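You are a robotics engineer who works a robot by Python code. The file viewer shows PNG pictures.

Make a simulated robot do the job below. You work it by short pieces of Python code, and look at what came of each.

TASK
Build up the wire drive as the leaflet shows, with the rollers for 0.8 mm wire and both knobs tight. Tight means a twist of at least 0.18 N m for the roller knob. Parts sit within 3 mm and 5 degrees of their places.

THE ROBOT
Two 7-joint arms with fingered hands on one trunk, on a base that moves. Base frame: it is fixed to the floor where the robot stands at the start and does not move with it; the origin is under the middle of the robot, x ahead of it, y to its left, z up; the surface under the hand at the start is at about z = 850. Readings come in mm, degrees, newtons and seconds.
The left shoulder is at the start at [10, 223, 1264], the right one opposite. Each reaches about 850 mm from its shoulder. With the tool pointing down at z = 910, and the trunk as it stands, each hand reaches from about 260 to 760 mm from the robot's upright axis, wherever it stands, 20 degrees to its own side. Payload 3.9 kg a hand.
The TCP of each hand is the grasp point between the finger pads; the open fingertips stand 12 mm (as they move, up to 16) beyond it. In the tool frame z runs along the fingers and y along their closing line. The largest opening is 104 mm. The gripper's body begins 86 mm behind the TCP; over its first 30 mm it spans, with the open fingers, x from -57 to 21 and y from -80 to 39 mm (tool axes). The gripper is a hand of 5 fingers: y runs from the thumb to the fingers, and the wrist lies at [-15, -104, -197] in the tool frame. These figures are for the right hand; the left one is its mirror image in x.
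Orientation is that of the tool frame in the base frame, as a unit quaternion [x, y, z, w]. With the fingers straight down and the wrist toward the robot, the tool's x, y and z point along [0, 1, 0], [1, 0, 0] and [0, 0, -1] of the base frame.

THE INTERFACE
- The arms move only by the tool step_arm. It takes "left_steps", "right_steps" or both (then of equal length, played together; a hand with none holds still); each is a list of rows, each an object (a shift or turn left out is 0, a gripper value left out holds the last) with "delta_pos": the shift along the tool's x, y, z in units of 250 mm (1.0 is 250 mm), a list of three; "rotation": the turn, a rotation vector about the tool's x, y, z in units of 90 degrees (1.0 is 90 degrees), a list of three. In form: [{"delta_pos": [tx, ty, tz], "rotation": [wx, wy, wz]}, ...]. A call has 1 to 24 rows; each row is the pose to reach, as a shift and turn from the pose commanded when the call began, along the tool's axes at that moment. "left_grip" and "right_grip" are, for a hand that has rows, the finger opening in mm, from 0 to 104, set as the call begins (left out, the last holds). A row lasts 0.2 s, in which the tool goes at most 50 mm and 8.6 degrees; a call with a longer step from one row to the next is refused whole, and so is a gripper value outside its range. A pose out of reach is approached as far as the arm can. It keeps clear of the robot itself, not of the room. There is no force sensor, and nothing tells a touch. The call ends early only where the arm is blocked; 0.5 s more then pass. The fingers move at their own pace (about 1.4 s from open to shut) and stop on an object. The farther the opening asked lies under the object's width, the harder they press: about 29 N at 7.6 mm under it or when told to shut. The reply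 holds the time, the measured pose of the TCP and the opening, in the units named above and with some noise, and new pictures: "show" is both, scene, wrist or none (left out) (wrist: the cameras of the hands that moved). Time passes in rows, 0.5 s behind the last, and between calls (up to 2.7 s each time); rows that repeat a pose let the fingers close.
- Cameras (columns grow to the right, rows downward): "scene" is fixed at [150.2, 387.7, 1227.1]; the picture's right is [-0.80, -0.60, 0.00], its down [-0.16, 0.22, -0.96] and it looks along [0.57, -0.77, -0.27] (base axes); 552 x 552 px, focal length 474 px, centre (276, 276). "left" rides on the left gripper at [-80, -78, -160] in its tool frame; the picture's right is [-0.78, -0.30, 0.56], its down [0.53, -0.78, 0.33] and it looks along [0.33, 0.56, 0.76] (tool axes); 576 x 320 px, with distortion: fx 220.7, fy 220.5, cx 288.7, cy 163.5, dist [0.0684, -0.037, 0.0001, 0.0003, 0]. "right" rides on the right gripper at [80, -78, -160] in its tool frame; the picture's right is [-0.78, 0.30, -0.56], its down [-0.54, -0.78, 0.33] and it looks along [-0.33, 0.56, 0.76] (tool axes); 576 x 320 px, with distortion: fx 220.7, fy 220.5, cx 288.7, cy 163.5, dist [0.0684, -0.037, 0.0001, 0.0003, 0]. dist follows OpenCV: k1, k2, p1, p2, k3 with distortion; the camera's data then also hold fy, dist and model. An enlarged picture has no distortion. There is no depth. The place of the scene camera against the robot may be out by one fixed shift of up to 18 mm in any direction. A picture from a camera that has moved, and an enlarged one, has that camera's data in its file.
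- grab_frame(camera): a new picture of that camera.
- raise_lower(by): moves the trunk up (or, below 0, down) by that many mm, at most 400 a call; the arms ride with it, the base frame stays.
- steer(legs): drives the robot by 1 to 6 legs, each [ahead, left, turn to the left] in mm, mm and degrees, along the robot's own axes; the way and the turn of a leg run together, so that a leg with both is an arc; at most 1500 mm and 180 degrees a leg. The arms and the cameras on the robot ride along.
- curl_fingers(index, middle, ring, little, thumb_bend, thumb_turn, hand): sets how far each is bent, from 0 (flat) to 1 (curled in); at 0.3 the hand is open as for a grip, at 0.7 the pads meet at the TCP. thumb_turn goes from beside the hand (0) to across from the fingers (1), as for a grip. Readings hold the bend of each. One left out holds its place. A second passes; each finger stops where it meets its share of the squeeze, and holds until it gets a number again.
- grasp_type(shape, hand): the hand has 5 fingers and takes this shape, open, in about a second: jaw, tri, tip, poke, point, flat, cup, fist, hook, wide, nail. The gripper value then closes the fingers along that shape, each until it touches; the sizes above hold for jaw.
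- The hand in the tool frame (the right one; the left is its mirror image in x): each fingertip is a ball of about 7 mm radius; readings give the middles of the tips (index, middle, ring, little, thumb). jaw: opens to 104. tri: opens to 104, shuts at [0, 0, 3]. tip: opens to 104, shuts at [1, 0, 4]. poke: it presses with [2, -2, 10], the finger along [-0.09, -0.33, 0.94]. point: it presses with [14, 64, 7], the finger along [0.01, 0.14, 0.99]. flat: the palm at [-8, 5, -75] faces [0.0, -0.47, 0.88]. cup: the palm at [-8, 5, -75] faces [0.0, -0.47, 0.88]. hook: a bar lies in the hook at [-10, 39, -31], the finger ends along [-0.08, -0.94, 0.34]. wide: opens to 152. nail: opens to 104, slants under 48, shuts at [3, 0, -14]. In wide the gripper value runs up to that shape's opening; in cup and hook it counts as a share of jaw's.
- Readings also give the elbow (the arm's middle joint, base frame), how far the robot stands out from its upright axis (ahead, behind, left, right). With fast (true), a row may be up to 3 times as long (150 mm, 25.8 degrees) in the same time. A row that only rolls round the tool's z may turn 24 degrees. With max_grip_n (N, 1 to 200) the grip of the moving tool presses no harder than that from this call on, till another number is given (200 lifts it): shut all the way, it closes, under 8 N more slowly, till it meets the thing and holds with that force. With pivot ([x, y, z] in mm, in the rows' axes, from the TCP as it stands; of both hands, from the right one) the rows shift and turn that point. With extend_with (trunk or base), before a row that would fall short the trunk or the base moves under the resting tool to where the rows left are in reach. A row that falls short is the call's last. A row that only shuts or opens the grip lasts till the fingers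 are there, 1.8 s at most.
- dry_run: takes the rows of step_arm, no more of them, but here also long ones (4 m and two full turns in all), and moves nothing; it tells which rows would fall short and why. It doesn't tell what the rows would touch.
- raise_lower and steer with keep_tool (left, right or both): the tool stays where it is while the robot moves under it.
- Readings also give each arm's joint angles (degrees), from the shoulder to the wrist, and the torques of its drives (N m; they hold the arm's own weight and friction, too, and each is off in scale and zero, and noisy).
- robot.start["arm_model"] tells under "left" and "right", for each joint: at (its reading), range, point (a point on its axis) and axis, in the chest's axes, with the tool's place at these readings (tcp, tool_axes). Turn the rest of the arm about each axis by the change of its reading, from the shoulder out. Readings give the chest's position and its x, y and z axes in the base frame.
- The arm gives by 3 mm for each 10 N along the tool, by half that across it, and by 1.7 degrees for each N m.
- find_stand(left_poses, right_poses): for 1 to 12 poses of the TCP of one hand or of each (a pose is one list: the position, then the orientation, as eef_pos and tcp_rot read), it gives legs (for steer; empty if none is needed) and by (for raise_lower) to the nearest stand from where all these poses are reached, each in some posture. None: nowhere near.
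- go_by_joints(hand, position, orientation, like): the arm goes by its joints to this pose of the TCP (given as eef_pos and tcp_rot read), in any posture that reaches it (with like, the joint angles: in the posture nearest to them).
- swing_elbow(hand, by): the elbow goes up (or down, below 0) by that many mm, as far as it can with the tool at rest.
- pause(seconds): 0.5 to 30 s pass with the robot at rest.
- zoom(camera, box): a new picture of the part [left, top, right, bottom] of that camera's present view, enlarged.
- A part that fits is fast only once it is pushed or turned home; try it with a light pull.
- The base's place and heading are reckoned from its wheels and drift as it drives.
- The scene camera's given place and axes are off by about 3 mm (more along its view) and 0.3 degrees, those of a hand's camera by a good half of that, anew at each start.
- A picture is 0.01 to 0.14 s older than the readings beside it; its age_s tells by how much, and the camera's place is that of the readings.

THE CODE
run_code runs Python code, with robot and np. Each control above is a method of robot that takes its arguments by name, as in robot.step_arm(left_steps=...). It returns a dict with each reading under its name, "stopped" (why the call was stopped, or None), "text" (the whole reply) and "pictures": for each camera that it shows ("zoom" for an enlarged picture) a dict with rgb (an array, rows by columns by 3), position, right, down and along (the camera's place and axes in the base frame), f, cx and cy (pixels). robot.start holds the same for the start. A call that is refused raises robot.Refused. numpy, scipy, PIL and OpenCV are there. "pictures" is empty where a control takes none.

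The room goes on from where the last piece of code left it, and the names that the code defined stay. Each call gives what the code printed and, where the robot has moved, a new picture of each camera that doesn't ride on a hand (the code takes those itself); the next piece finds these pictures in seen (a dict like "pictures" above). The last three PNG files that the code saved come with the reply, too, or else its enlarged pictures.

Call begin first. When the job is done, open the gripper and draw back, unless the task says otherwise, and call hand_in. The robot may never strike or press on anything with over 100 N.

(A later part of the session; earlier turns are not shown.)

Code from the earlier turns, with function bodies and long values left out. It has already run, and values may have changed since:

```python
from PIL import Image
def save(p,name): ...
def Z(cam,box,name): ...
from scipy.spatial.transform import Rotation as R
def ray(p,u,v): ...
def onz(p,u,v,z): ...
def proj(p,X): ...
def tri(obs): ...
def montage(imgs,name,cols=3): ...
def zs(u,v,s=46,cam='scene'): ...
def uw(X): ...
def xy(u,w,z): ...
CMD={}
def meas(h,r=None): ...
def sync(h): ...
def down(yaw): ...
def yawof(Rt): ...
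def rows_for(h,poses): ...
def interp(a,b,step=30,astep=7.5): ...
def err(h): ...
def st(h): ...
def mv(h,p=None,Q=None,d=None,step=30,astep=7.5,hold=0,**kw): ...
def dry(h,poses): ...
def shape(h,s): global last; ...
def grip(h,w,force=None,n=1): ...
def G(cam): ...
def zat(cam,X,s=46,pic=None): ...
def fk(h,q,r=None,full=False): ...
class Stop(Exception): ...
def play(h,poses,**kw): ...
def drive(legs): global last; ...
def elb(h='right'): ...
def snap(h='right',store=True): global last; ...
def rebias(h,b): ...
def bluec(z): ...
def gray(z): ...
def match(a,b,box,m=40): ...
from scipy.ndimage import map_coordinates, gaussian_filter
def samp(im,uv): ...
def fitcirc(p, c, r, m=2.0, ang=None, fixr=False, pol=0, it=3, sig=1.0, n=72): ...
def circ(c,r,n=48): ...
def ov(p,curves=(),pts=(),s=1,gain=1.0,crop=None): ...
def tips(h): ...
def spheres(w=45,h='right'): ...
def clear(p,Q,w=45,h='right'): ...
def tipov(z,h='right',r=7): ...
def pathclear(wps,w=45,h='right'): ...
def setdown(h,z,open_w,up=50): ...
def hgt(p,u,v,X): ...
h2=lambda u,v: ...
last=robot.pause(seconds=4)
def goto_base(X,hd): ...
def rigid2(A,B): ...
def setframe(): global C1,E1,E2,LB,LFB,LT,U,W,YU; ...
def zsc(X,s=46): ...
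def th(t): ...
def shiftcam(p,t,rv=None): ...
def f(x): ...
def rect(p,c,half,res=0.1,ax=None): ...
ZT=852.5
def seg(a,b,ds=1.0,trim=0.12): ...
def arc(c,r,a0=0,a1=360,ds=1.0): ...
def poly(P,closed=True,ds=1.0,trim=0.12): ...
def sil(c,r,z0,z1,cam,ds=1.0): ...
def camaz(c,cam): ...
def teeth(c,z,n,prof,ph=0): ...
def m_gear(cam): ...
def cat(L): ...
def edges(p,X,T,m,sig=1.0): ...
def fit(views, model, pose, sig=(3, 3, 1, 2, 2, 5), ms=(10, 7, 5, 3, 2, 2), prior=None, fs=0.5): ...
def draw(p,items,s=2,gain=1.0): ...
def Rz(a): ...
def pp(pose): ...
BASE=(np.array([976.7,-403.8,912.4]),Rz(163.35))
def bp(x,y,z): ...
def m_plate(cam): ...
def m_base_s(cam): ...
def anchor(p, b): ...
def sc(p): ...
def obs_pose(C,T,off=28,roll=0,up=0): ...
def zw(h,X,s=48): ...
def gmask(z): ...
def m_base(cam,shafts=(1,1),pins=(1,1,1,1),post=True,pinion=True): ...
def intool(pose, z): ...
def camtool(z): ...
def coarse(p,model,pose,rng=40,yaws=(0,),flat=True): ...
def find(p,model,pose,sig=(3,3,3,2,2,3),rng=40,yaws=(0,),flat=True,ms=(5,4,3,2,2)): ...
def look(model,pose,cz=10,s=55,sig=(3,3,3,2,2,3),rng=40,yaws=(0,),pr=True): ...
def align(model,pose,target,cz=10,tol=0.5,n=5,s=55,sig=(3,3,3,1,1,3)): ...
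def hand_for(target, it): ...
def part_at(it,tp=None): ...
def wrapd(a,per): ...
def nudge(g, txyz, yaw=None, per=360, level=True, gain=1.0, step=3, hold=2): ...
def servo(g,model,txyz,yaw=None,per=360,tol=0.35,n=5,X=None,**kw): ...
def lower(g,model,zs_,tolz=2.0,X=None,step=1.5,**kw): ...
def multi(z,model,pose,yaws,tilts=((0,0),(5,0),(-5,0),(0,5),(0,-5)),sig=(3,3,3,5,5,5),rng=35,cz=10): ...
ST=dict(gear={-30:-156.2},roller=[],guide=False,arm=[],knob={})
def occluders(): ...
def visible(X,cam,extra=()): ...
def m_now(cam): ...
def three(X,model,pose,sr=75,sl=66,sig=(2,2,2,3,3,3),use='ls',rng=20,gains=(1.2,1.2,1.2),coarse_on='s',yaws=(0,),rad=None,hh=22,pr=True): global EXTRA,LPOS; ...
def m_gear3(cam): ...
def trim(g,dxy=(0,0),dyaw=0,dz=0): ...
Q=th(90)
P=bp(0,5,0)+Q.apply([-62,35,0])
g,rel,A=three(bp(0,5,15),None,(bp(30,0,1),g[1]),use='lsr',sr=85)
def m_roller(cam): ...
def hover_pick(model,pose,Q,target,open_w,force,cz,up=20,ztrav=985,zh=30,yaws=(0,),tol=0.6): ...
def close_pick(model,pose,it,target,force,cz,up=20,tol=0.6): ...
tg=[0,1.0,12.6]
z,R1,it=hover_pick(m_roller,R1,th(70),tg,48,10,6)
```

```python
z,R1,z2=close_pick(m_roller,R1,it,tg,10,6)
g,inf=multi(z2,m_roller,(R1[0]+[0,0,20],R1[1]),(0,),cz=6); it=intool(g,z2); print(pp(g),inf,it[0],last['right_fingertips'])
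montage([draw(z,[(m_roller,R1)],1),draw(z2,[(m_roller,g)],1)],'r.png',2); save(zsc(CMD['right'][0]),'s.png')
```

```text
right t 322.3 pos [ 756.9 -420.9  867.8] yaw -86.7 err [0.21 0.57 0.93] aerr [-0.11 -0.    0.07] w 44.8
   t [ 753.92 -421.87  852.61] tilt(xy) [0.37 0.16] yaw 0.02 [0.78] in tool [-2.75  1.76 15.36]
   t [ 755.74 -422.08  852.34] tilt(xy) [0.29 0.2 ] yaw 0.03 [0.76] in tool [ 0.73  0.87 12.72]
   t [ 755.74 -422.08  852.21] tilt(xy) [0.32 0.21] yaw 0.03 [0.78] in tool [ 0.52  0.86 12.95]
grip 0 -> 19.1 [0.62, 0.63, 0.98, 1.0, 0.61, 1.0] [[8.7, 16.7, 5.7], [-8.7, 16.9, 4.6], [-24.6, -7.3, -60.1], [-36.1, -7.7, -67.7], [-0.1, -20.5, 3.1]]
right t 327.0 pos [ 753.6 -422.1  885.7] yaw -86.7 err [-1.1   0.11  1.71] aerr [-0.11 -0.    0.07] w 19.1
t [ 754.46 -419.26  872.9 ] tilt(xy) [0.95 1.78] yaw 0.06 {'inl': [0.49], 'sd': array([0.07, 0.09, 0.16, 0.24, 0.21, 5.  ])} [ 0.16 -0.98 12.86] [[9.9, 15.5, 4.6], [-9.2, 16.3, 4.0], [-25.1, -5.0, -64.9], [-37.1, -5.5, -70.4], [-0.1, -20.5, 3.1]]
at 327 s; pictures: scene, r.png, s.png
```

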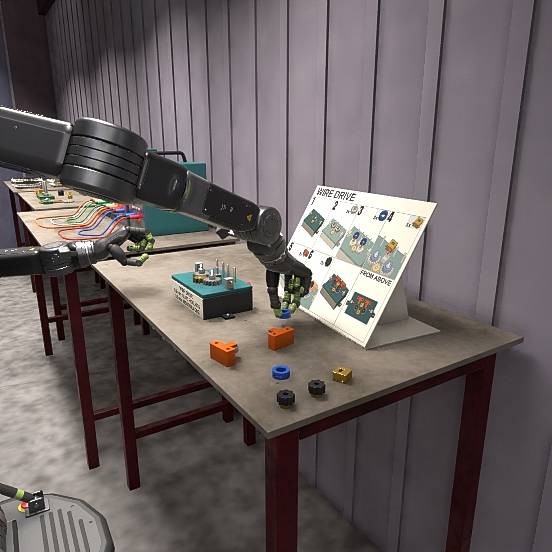

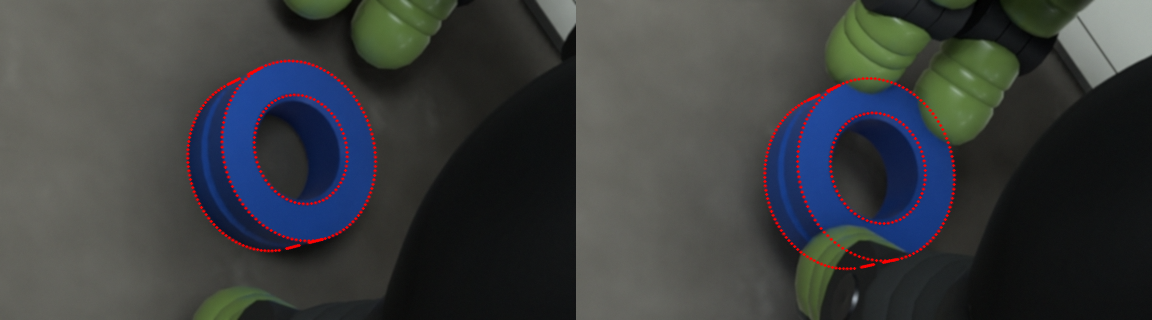

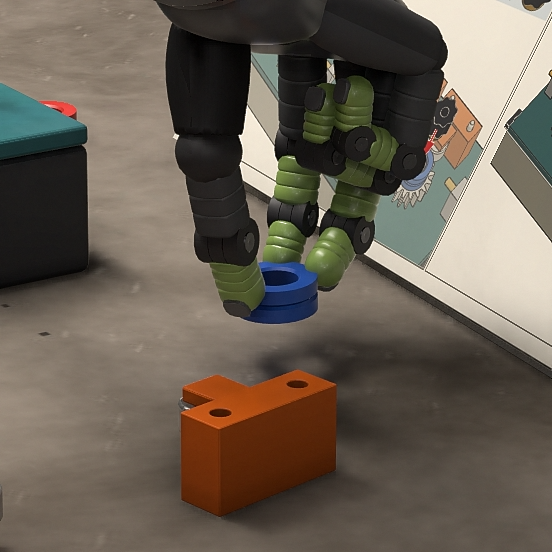

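```python
def level_hand(it,Qn):
    # nearest orientation to Qn with the held part's axis vertical
    za=(Qn*it[1]).apply([0,0,1]); ax=np.cross(za,[0,0,1.]); n=np.linalg.norm(ax)
    return (R.from_rotvec(ax/n*np.arcsin(n)) if n>1e-9 else R.identity())*Qn
def carry(it,txyz,Qn,ztrav=995):
    Qt=level_hand(it,Qn); Pt=bp(*txyz)-Qt.apply(it[0])
    mv('right',np.r_[CMD['right'][0][:2],ztrav],step=15,quiet=True)
    mv('right',np.r_[Pt[:2],ztrav],Qt,step=20,astep=6); mv('right',Pt,Qt,step=8,hold=2); elb()
print(dry('right',[(np.r_[CMD['right'][0][:2],995],th(70)),(bp(-30,0,80),th(5)),(bp(-30,0,23),th(5))])[:60])
carry(it,(-30,0,44),th(5))
z=gmask(zw('right',CMD['right'][0]-[0,0,6],60)); g,inf=multi(z,m_roller,part_at(it),(0,),cz=6); it=intool(g,z); print(pp(g),inf,it[0])
Image.fromarray(draw(z,[(m_roller,g)],1)).save('r.png')
g,rel,A=three(bp(-12,5,30),m_roller,g,rad=15,hh=12,sig=(2,2,2,1,1,3))
```

```text
every row is in reach
right fingertips at the last pose, as 
right t 332.3 pos [1009.3 -413.5  996.1] yaw -21.8 err [ 2.75 -0.24  1.1 ] aerr [-0.05  0.34 -0.11] w 0.1
right t 333.8 pos [1007.8 -413.   972.1] yaw -21.8 err [1.25 0.26 2.88] aerr [-0.05  0.34 -0.11] w 0.1
elbow uw [ 279.04  -83.7  1211.6 ] [78.8, 27.6, -89.0, 70.7, 109.8, -59.3, -52.3]
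t [1008.51 -407.07  956.03] tilt(xy) [-1.53  9.07] yaw 64.72 {'inl': [0.18], 'sd': array([0.08, 0.26, 0.48, 0.42, 0.69, 4.96])} [ 3.85 -1.29 14.77]
  base l [-0.48  0.23  0.63] [0.66];  base s [ 0.01  0.02 -0.  ] [0.66];
  part in base: t [-28.75  -4.    42.21] tilt(xy) [ 4.63 -9.36] yaw -98.71 [0.1, 0.14] [0.12 0.15 0.07 0.42 0.5  2.67]
at 334 s; pictures: scene, r.png, l.png, s.png
```

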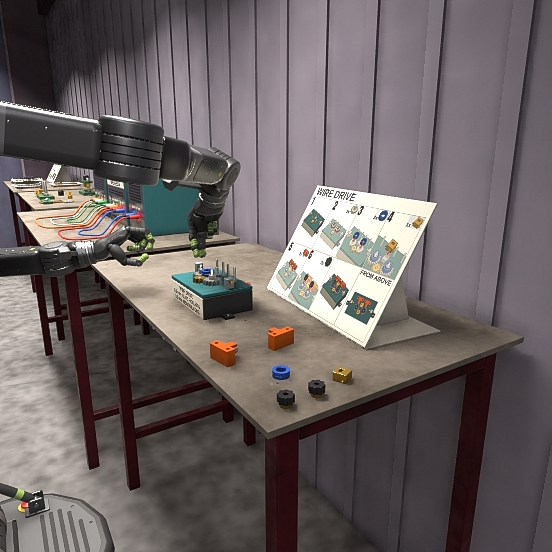

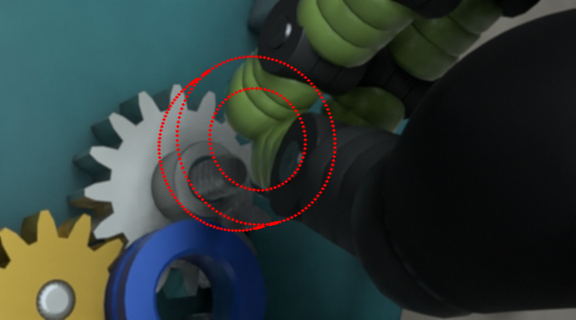

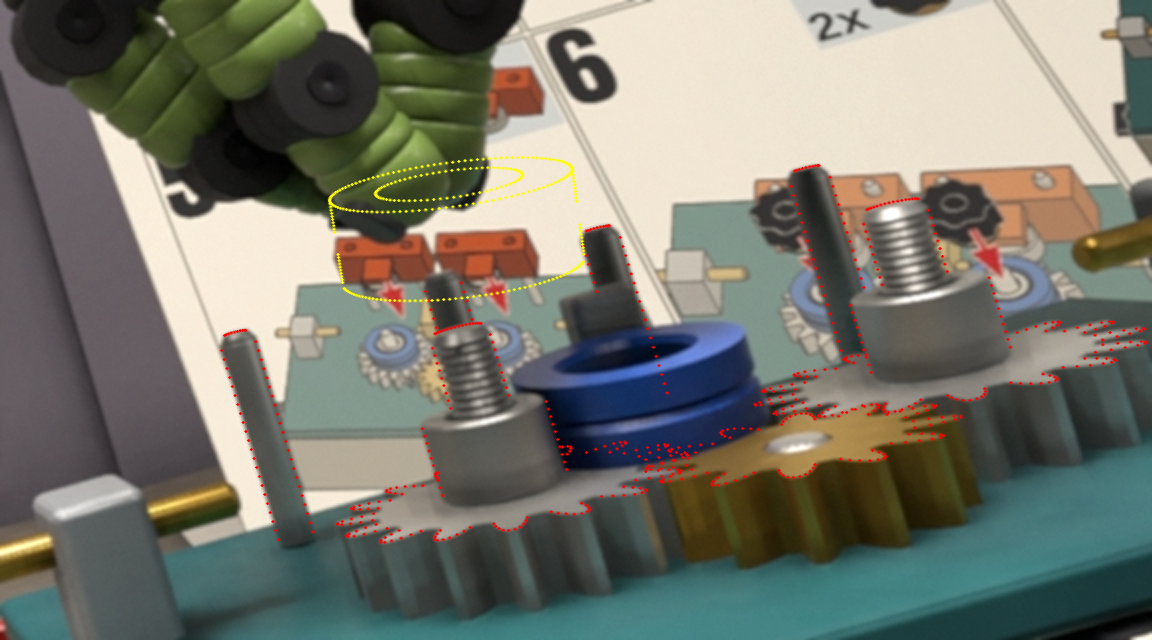

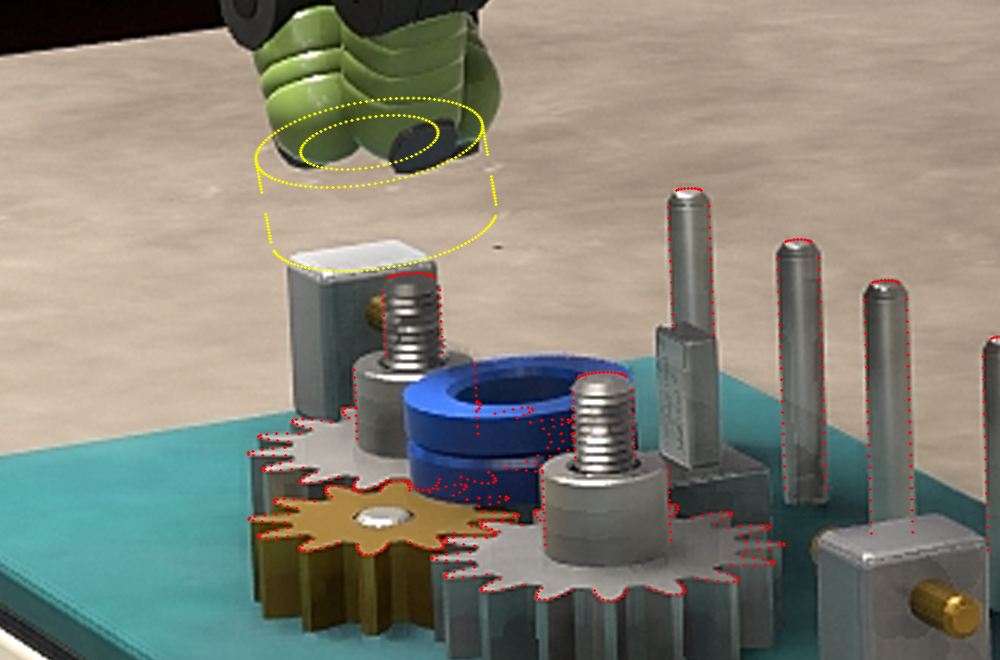

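```python
mv('right',d=[0,0,25],quiet=True)
R2=(xy(133,102,ZT),Rz(0))
z,R2,it=hover_pick(m_roller,R2,th(70),[0,0,12],48,10,6)
d=it[0]-np.array([0,1,14.5]); mv('right',d=CMD['right'][1].apply(d),step=6,hold=2)
z,R2,it=align(m_roller,R2,[0,1,12.3],cz=6,tol=0.5,sig=(3,3,1.5,1,1,3))
save(zsc(R2[0]+[0,0,15]),'s.png')
```

```text
grip 48 -> 47.5 [0.52, 0.51, 0.95, 0.96, 0.53, 1.0] [[9.0, 31.0, 4.1], [-9.2, 30.5, 3.6], [-24.7, -7.0, -56.1], [-35.7, -8.3, -62.1], [0.1, -31.8, 3.2]]
right t 341.7 pos [ 609.4 -247.4  896.9] yaw -86.9 err [-0.05 -0.16  2.4 ] aerr [-0.23  0.11 -0.16] w 47.6
elbow uw [ 116.66 -264.16 1217.8 ] [68.6, 70.7, -93.2, 70.3, 116.1, -32.9, -39.4]
   t [ 610.01 -242.16  853.05] tilt(xy) [0.44 0.21] yaw -0.02 [0.78] in tool [ 3.01 -4.42 43.  ]
right t 343.2 pos [ 612.3 -242.8  866.6] yaw -86.9 err [ 0.16 -1.13  0.6 ] aerr [-0.23  0.11 -0.16] w 47.6
   t [ 611.35 -243.57  852.07] tilt(xy) [0.31 0.16] yaw -0.04 [0.76] in tool [-0.07  0.45 15.01]
   t [ 609.86 -242.54  851.66] tilt(xy) [0.31 0.18] yaw -0.06 [0.75] in tool [-0.49  1.69 12.32]
   t [ 611.61 -243.31  852.2 ] tilt(xy) [0.35 0.15] yaw -0.09 [0.77] in tool [-0.12  1.27 12.18]
at 345 s; pictures: scene, h.png, s.png
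```

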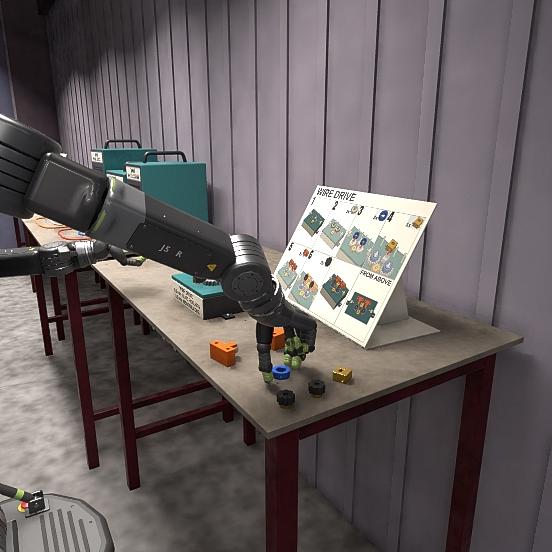

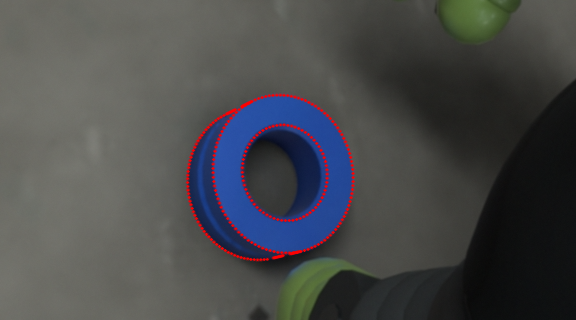

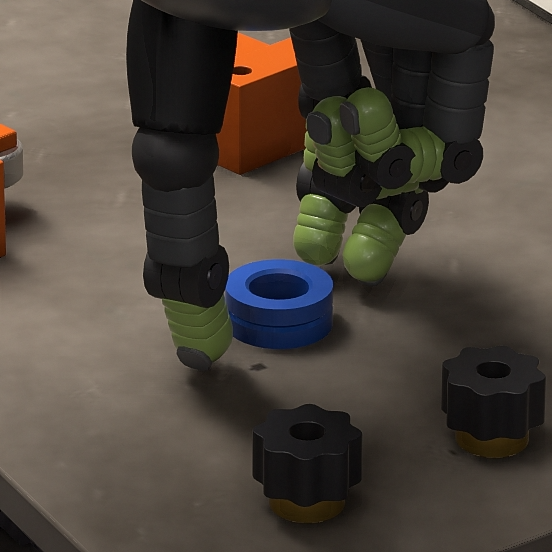

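```python
mv('right',d=[0,0,-1.0],hold=2)
grip('right',0,force=5,n=6)
def watch(model,pose,n=6,cz=6,wig=4):
    ims=[]
    for i in range(n):
        z=gmask(zw('right',pose[0]+[0,0,cz],55)); pose,inf=find(z,model,pose,sig=(3,3,3,5,5,5),rng=30,ms=(6,5,4,3,2,2)); it=intool(pose,z)
        za=it[1].apply([0,0,-1])
        print(last['t'],'in tool',it[0],'tilt',np.degrees(za[:2]),inf['inl'],last['right_width'],[last['right_fingertips'][k] for k in (0,1,4)])
        ims.append(draw(z,[(model,pose)],1))
        if i<n-1:
            P,Q=CMD['right']; play('right',[(P+[wig,0,0],Q),(P+[wig,wig,0],Q),(P+[0,wig,0],Q),(P,Q)]*3+[(P,Q)],quiet=True)
    return pose,it,ims
R2,it,ims0=watch(m_roller,R2,1)
mv('right',d=[0,0,4],hold=2)
R2,it,ims=watch(m_roller,(R2[0]+[0,0,3],R2[1]),7)
montage([ims0[0],ims[0],ims[3],ims[-1]],'r.png',2); save(zsc(R2[0]+[0,0,15]),'s.png')
```

```text
right t 345.3 pos [ 609.9 -242.7  862.6] yaw -86.8 err [-1.69 -0.86  0.33] aerr [-0.23 -0.12 -0.05] w 47.6
grip 0 -> 22.6 [0.62, 0.62, 1.0, 1.0, 0.6, 1.0] [[9.3, 17.0, 4.0], [-7.8, 16.8, 4.1], [-24.3, -5.8, -62.1], [-37.7, -6.3, -67.8], [0.2, -20.5, 2.4]]
347.9 in tool [-0.45 -1.26 10.36] tilt [-0.71 -0.39] [0.55] 22.6 [[9.3, 17.0, 4.0], [-7.8, 16.8, 4.1], [0.2, -20.5, 2.4]]
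right t 348.6 pos [ 610.1 -241.2  867.9] yaw -86.8 err [-1.49  0.64  1.63] aerr [-0.23 -0.01 -0.05] w 20.6
348.6 in tool [ 0.36 -1.49 10.93] tilt [ 0.06 -0.07] [0.52] 20.6 [[9.3, 17.0, 4.0], [-7.8, 16.8, 4.1], [0.2, -20.5, 2.4]]
351.4 in tool [ 1.48 -1.21 10.72] tilt [ 0.15 -0.44] [0.53] 21.0 [[9.3, 17.0, 4.0], [-7.8, 16.8, 4.1], [1.0, -20.9, 2.1]]
354.2 in tool [ 1.   -1.16 10.71] tilt [ 0.38 -0.8 ] [0.52] 22.0 [[9.3, 17.0, 4.0], [-7.8, 16.8, 4.1], [0.0, -21.0, 3.0]]
357.2 in tool [ 0.29 -1.09 10.09] tilt [-2.53 -0.45] [0.51] 23.7 [[9.3, 17.0, 4.0], [-8.7, 16.5, 2.9], [0.0, -21.0, 3.0]]
360.1 in tool [ 0.31 -1.11 10.69] tilt [-1.71 -0.5 ] [0.51] 21.3 [[9.3, 17.0, 4.0], [-8.4, 16.7, 4.0], [0.0, -21.0, 3.0]]
362.9 in tool [ 0.3  -1.07 10.69] tilt [-1.7  -0.48] [0.5] 21.3 [[9.3, 17.0, 4.0], [-8.4, 16.7, 4.0], [0.0, -21.0, 3.0]]
365.7 in tool [ 0.84 -1.44 11.21] tilt [-0.69  0.  ] [0.47] 19.7 [[9.3, 17.0, 4.0], [-8.3, 17.0, 3.6], [1.2, -21.1, 3.5]]
at 366 s; pictures: scene, r.png, s.png
```

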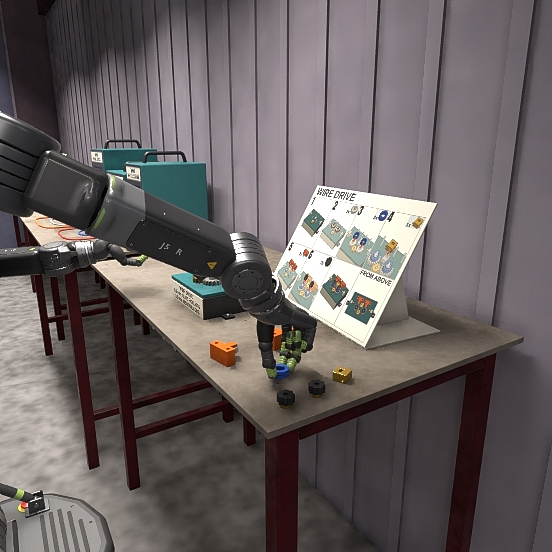

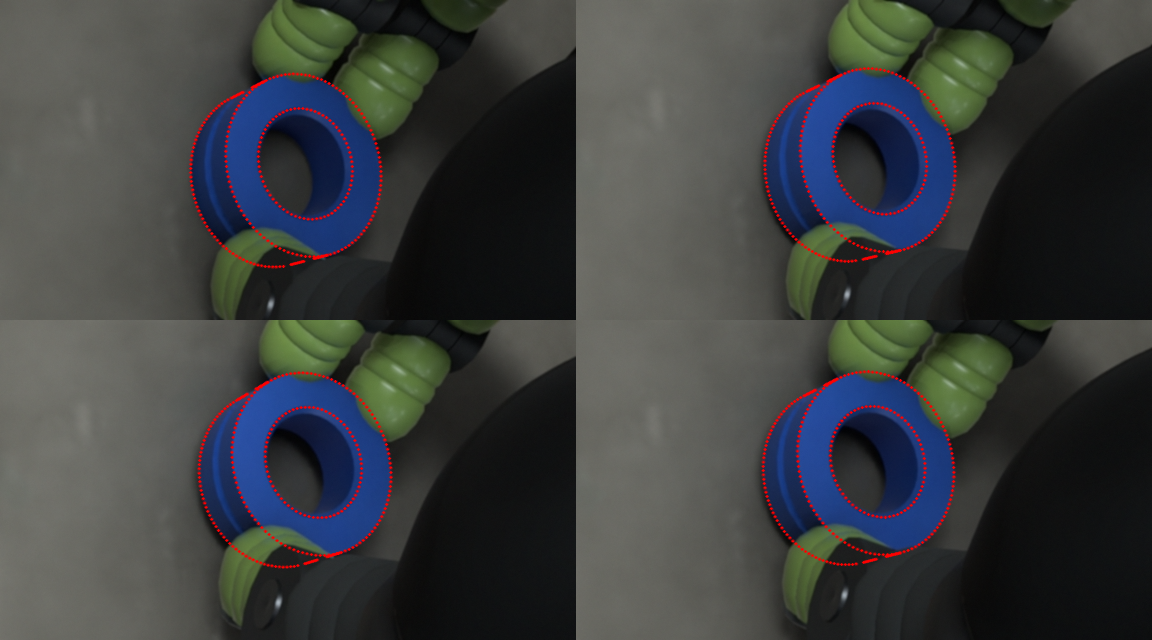

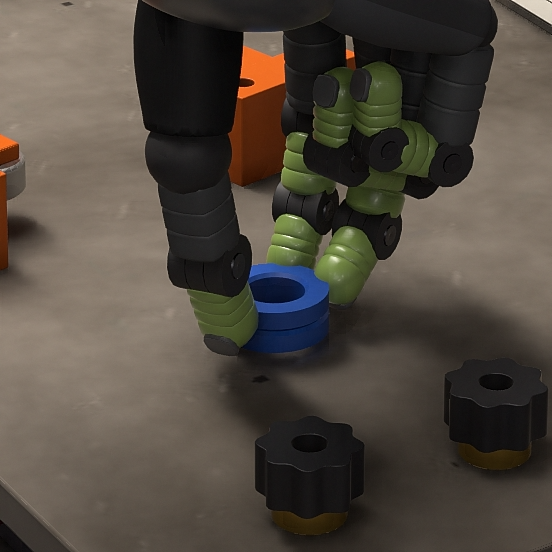

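```python
def chk(model,it,cz=6,name='r.png',yaws=(0,),lim=1.5):
    z=gmask(zw('right',part_at(it)[0]+[0,0,cz],58)); g,inf=find(z,model,part_at(it),sig=(3,3,3,5,5,5),rng=35,yaws=yaws,ms=(6,5,4,3,2,2)); it2=intool(g,z)
    print(last['t'],'in tool',it2[0],'tilt',np.degrees(it2[1].apply([0,0,-1])[:2]),inf['inl'],last['right_width'])
    Image.fromarray(draw(z,[(model,g)],1)).save(name)
    if np.abs(it2[0]-it[0]).max()>lim: raise Stop('part moved in the hand')
    return g,it2
mv('right',d=[0,0,35],step=6,hold=1); g,it=chk(m_roller,it)
mv('right',xy(370,120,915),th(90),step=15,astep=4,hold=1); g,it=chk(m_roller,it)
mv('right',xy(385,125,968),step=10,hold=1); g,it=chk(m_roller,it)
Qt=level_hand(it,th(90)); Pt=bp(30,0,43)-Qt.apply(it[0])
mv('right',Pt,Qt,step=12,hold=2); g,it=chk(m_roller,it)
FR=(bp(-7,0,11),Rz(0))
_occ=occluders
def occluders():
    cy,bx=_occ()
    if FR is not None:
        c=BASE[1].inv().apply(FR[0]-BASE[0]); cy=cy+[(c[0],c[1],15,11,23)]
    return cy,bx
g,rel,A=three(bp(12,5,30),m_roller,g,rad=15,hh=12,sig=(2,2,2,1,1,3))
FR,inf=fit(list(A.values()),m_roller,coarse(A['l'],m_roller,FR,25),sig=(3,3,1,2,2,3)); print('fallen',BASE[1].inv().apply(FR[0]-BASE[0]),pp(FR),inf)
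```

```text
right t 367.5 pos [ 610.9 -241.4  903.9] yaw -86.9 err [-0.69  0.44  2.63] aerr [-0.12  0.11 -0.16] w 20.2
367.5 in tool [ 0.42 -0.73 11.21] tilt [-0.89 -0.04] [0.51] 20.2
right t 371.3 pos [ 829.9 -331.5  918.3] yaw -106.6 err [-1.31  1.26  3.3 ] aerr [-0.13 -0.1   0.19] w 20.1
371.3 in tool [-0.45 -0.99 11.74] tilt [-0.85 -0.94] [0.49] 20.1
right t 373.0 pos [ 844.3 -341.1  970.7] yaw -106.4 err [0.16 0.77 2.7 ] aerr [-0.13 -0.1   0.31] w 20.1
373.0 in tool [-0.4  -0.89 12.32] tilt [-0.65 -0.98] [0.51] 20.1
right t 375.9 pos [ 947.8 -394.5  970.2] yaw -106.6 err [-0.21  1.43  2.46] aerr [ 0.13 -0.09  0.2 ] w 21.0
375.9 in tool [ 0.46 -1.17 10.73] tilt [-0.51 -1.43] [0.53] 21.0
Traceback (most recent call last):
  File "code73", line 12, in <module>
    mv('right',Pt,Qt,step=12,hold=2); g,it=chk(m_roller,it)
                                           ~~~^^^^^^^^^^^^^
  File "code73", line 6, in chk
    if np.abs(it2[0]-it[0]).max()>lim: raise Stop('part moved in the hand')
                                       ^^^^^^^^^^^^^^^^^^^^^^^^^^^^^^^^^^^^
Stop: part moved in the hand
at 376 s; pictures: scene, r.png
```

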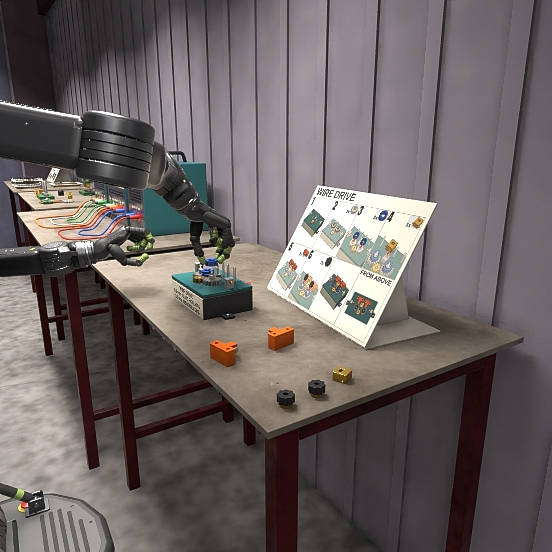

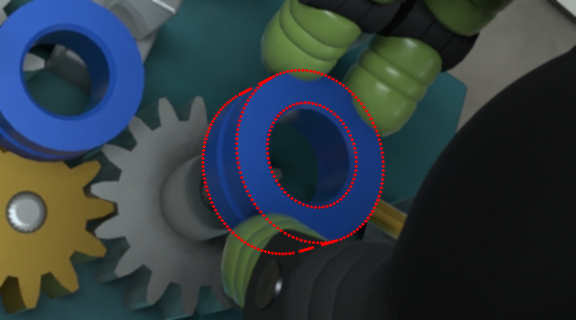

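```python
g,it=chk(m_roller,it,lim=3)
FR=(bp(-7,0,11),Rz(0))
_occ=occluders
def occluders():
    cy,bx=_occ()
    if FR is not None:
        c=BASE[1].inv().apply(FR[0]-BASE[0]); cy=cy+[(c[0],c[1],15,11,23)]
    return cy,bx
g,rel,A=three(bp(12,5,30),m_roller,g,rad=15,hh=12,sig=(2,2,2,1,1,3))
FR,inf=fit(list(A.values()),m_roller,coarse(A['l'],m_roller,FR,25),sig=(3,3,1,2,2,3)); print('fallen',BASE[1].inv().apply(FR[0]-BASE[0]),pp(FR),inf)
assert np.hypot(rel[0][0]-30,rel[0][1])<4
g,rel,A=servo(g,m_roller,(30,0,37),X=bp(12,5,28),rad=15,hh=12,sig=(2,2,2,1,1,3),tol=1.0)
g,rel,A=servo(g,m_roller,(30,0,26),X=bp(12,5,25),rad=15,hh=12,sig=(2,2,2,1,1,3),tol=0.4)
```

```text
375.9 in tool [ 0.45 -1.16 10.74] tilt [-0.51 -1.41] [0.52] 21.0
  base l [-0.37 -0.01  0.58] [0.72];  base s [ 0.01  0.01 -0.01] [0.75];
  part in base: t [29.93 -0.6  45.06] tilt(xy) [-0.05  0.15] yaw 177.06 [0.42, 0.65] [0.08 0.07 0.03 0.15 0.12 2.99]
fallen [-7.39  5.58 11.68] t [ 982.18 -411.26  924.08] tilt(xy) [1.54 2.5 ] yaw -4.00 {'inl': [0.81, 0.74], 'sd': array([0.04, 0.04, 0.02, 0.11, 0.1 , 0.91])}
  base l [-0.35 -0.01  0.6 ] [0.71];  base s [ 0.    0.01 -0.01] [0.68];
  part in base: t [30.26  0.61 36.87] tilt(xy) [0.25 1.08] yaw 177.02 [0.42, 0.64] [0.07 0.07 0.03 0.16 0.13 3.  ]
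  base l [-0.3   0.04  0.64] [0.72];  base s [ 0.    0.01 -0.  ] [0.64];
  part in base: t [32.61 -1.78 25.88] tilt(xy) [-2.88  1.02] yaw 177.08 [0.41, 0.46] [0.1  0.09 0.03 0.2  0.16 2.99]
  base l [-0.39  0.07  0.55] [0.72];  base s [ 0.01  0.01 -0.  ] [0.63];
  part in base: t [29.78 -1.3  26.06] tilt(xy) [0.33 1.12] yaw 177.36 [0.4, 0.46] [0.1  0.09 0.03 0.19 0.16 2.93]
  base l [-0.18 -0.09  0.58] [0.71];  base s [ 0.01  0.01 -0.01] [0.62];
  part in base: t [30.94  0.7  26.43] tilt(xy) [-0.87 -0.46] yaw 177.36 [0.41, 0.46] [0.1  0.09 0.03 0.19 0.15 3.  ]
  base l [-0.27 -0.04  0.6 ] [0.71];  base s [ 0.01  0.01 -0.  ] [0.62];
  part in base: t [29.22 -0.5  25.67] tilt(xy) [-1.19 -1.33] yaw 177.35 [0.39, 0.48] [0.11 0.1  0.03 0.21 0.17 3.  ]
  base l [-0.25 -0.01  0.64] [0.72];  base s [ 0.01  0.01 -0.  ] [0.62];
  part in base: t [30.06  0.7  26.19] tilt(xy) [-0.75 -0.64] yaw 177.36 [0.41, 0.47] [0.11 0.1  0.03 0.19 0.16 3.  ]
at 381 s; pictures: scene, r.png, l.png, s.png
```

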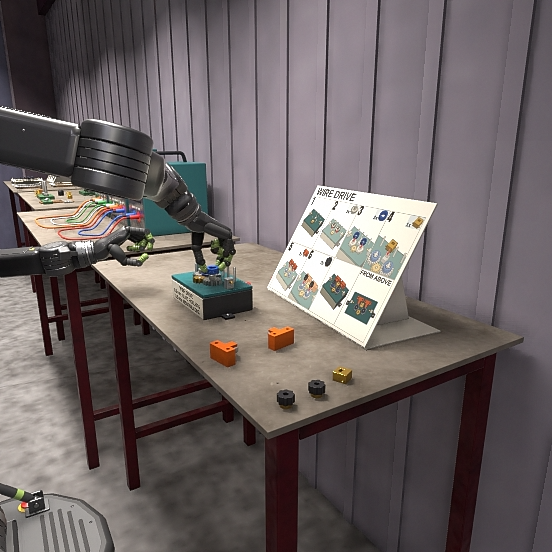

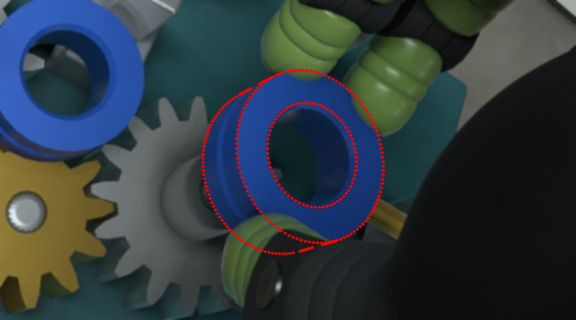

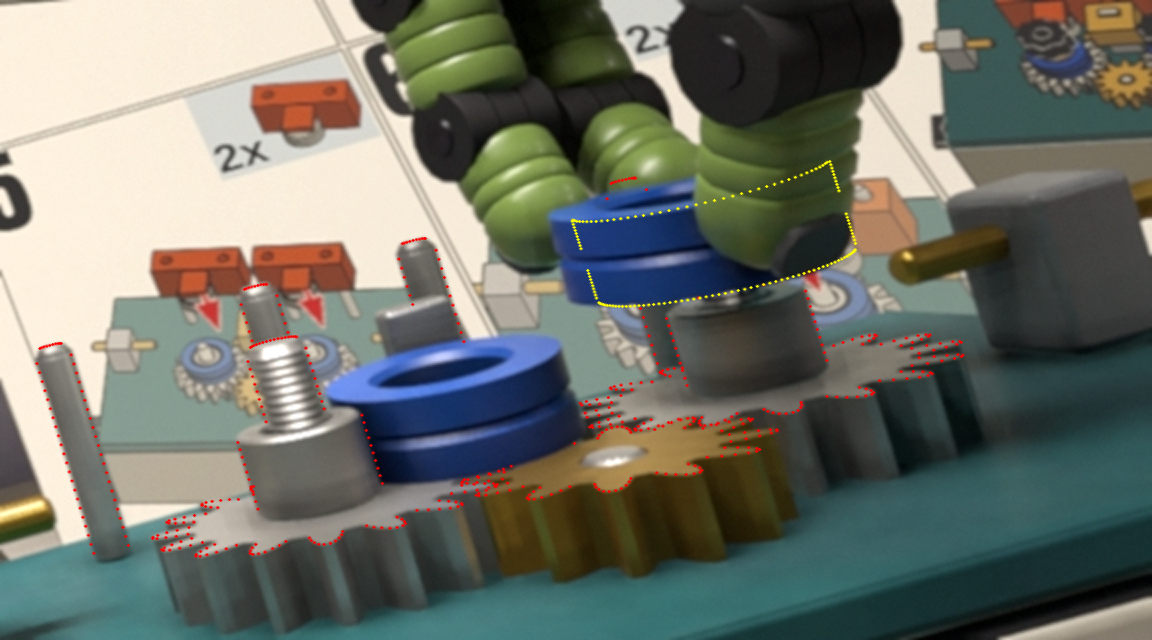

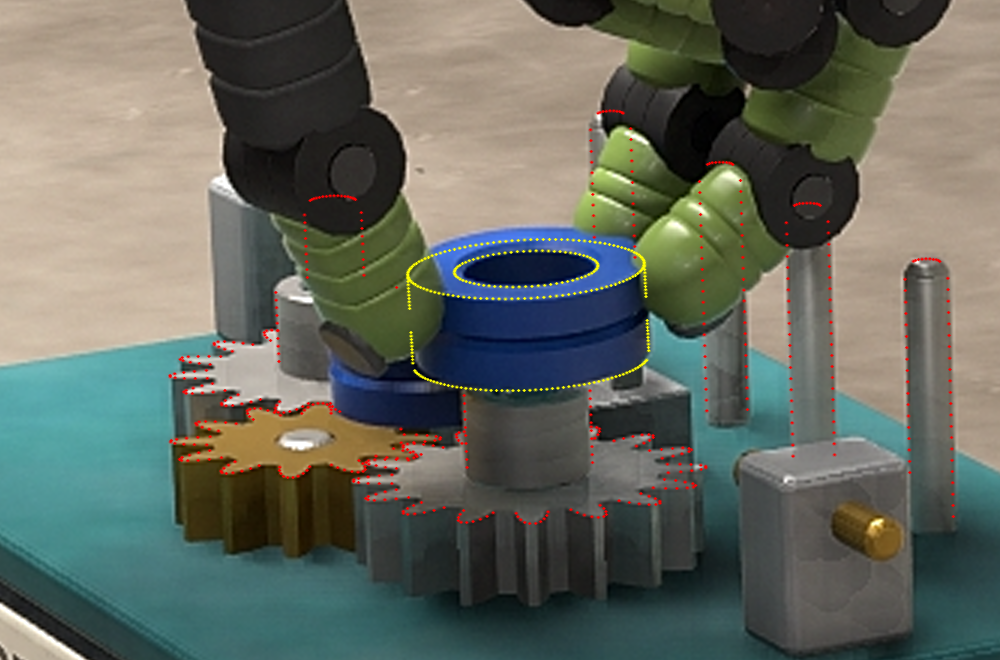

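```python
def chan(p,kind):
    q=dict(p); im=np.asarray(p['rgb']).astype(float); r,g_,b=im[...,0],im[...,1],im[...,2]; s=r+g_+b+25
    if kind=='blue': c=np.clip(((b-g_)/s-0.04)/0.2,0,1)
    elif kind=='orange': c=np.clip(((r-g_)/s-0.08)/0.2,0,1)
    elif kind=='gold': c=np.clip((np.minimum(r,g_)-b)/s/0.2-0.3,0,1)*(r>g_)
    base=np.sqrt(im+4)*12*0.25*(c>0.5)[...,None]
    base=np.sqrt(im+4)*12*0.5
    q['_g']=gaussian_filter(np.dstack([c*90]),(1,1,0)) if kind=='blueonly' else gaussian_filter(np.dstack([c*90,base.mean(2)*c]),(1,1,0))
    return q
def gridfit(views,model,pose,sig,span=4,ds=2,ms=(6,4,3,2,2)):
    best=None
    for dx in np.arange(-span,span+.1,ds):
        for dy in np.arange(-span,span+.1,ds):
            p0=(pose[0]+[dx,dy,0],pose[1]); sc_=0
            for p in views:
                Xl,Tl=cat(model(p0[1].inv().apply(p['position']-p0[0]))); X=p0[1].apply(Xl)+p0[0]
                q,n,w=edges(p,X,p0[1].apply(Tl),7); r=((proj(p,X)-q)*n).sum(1)
                if 'mask' in p: w=w*(map_coordinates(p['mask'].astype(float),[q[:,1],q[:,0]],order=1,mode='nearest')<0.3)
                sc_+=(w*np.exp(-0.5*(r/3)**2)).mean()
            if best is None or sc_>best[0]: best=(sc_,p0)
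    return fit(views,model,best[1],sig=sig,ms=ms)
def tri3(X,model,pose,kind=None,use='lsr',sig=(2,2,2,1,1,3),span=3,ds=1.5,fitviews=None,**kw):
    _,_,A=three(X,None,pose,use=use,**kw)
    vs=[chan(A[k],kind) if kind else A[k] for k in (fitviews or A)]
    g,inf=gridfit(vs,model,pose,sig,span,ds)
    rel=(BASE[1].inv().apply(g[0]-BASE[0]),BASE[1].inv()*g[1]); print('\n  part in base:',pp(rel),inf['inl'],inf['sd'])
    for k in A:
        items=[(m_now,BASE),(model,g)]
        if k=='s': im=draw(A[k],items,3,gain=1.2); u,v=(proj(A[k],X)*3).astype(int); im=im[max(0,v-330):v+330,max(0,u-500):u+500]
        else: im=draw(A[k],items,2,gain=1.2)
        Image.fromarray(im).save(k+'.png')
    return g,rel,A
g,rel,A=tri3(bp(14,5,25),m_roller,(bp(28,1,26.2),Rz(0)),'blue',rad=15,hh=12)
```

```text
base l [-0.26 -0.01  0.63] [0.74];  base s [ 0.01  0.01 -0.  ] [0.63];  base r [-0.38  1.8   2.05] [0.27];
  part in base: t [27.04  2.47 26.18] tilt(xy) [ 2.18 -2.25] yaw -163.45 [0.19, 0.55, 0.41] [0.03 0.05 0.03 0.19 0.14 2.99]
at 381 s; pictures: l.png, s.png, r.png
```

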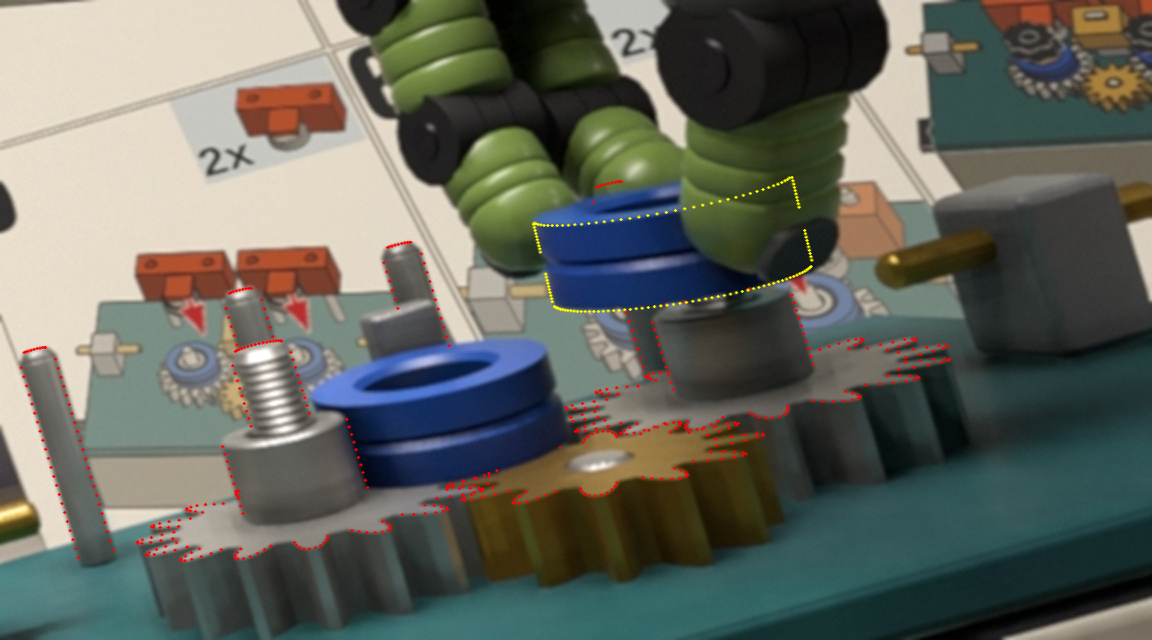

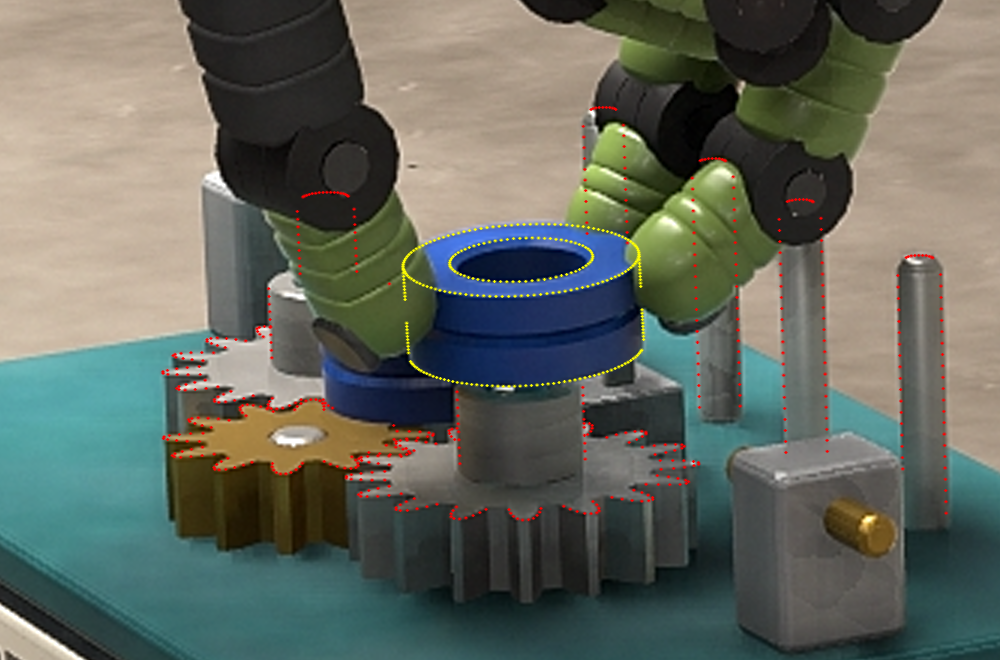

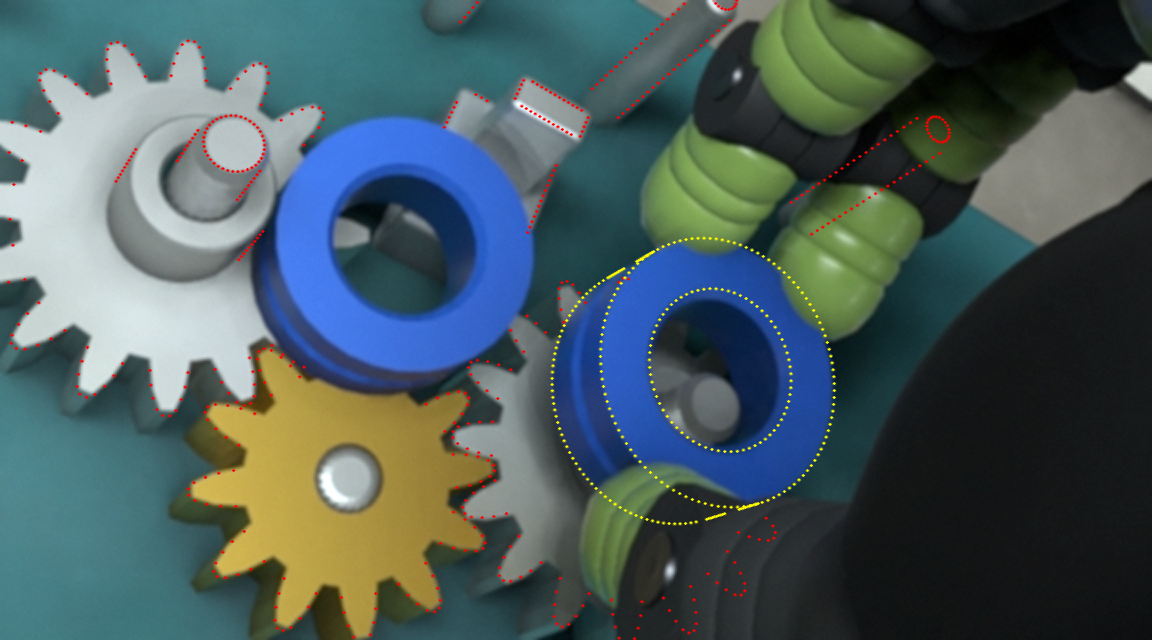

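```python
def servo3(g,model,txyz,X,kind,yaw=None,per=360,tol=0.4,n=4,lev=1.0,**kw):
    for i in range(n):
        zax=g[1].apply([0,0,1])
        g=nudge(g,txyz,yaw,per,level=np.degrees(np.hypot(*zax[:2]))>lev,gain=1 if i==0 else 0.75)
        g,rel,A=tri3(X,model,g,kind,**kw)
        if np.hypot(*(rel[0][:2]-np.array(txyz[:2])))<tol: break
    return g,rel,A
g,rel,A=servo3(g,m_roller,(30,0,25.5),bp(14,5,25),'blue',rad=15,hh=12)
```

```text
base l [-0.25 -0.01  0.6 ] [0.73];  base s [ 0.01  0.01 -0.  ] [0.63];  base r [-0.12  1.    1.35] [0.28];
  part in base: t [30.41 -0.99 24.87] tilt(xy) [ 0.27 -0.07] yaw -160.02 [0.27, 0.47, 0.35] [0.04 0.05 0.03 0.19 0.11 0.95]
  base l [-0.28  0.03  0.61] [0.73];  base s [ 0.01  0.01 -0.  ] [0.62];  base r [-0.63  1.17  1.15] [0.29];
  part in base: t [30.58  0.13 26.05] tilt(xy) [0.48 0.47] yaw -159.52 [0.23, 0.57, 0.41] [0.03 0.05 0.02 0.19 0.12 2.49]
  base l [-0.3   0.02  0.62] [0.74];  base s [ 0.01  0.01 -0.  ] [0.62];  base r [-0.56  1.22  1.09] [0.28];
  part in base: t [30.09 -0.07 26.09] tilt(xy) [0.35 0.97] yaw -158.10 [0.21, 0.56, 0.38] [0.04 0.05 0.02 0.19 0.12 1.58]
at 384 s; pictures: scene, l.png, s.png, r.png
```

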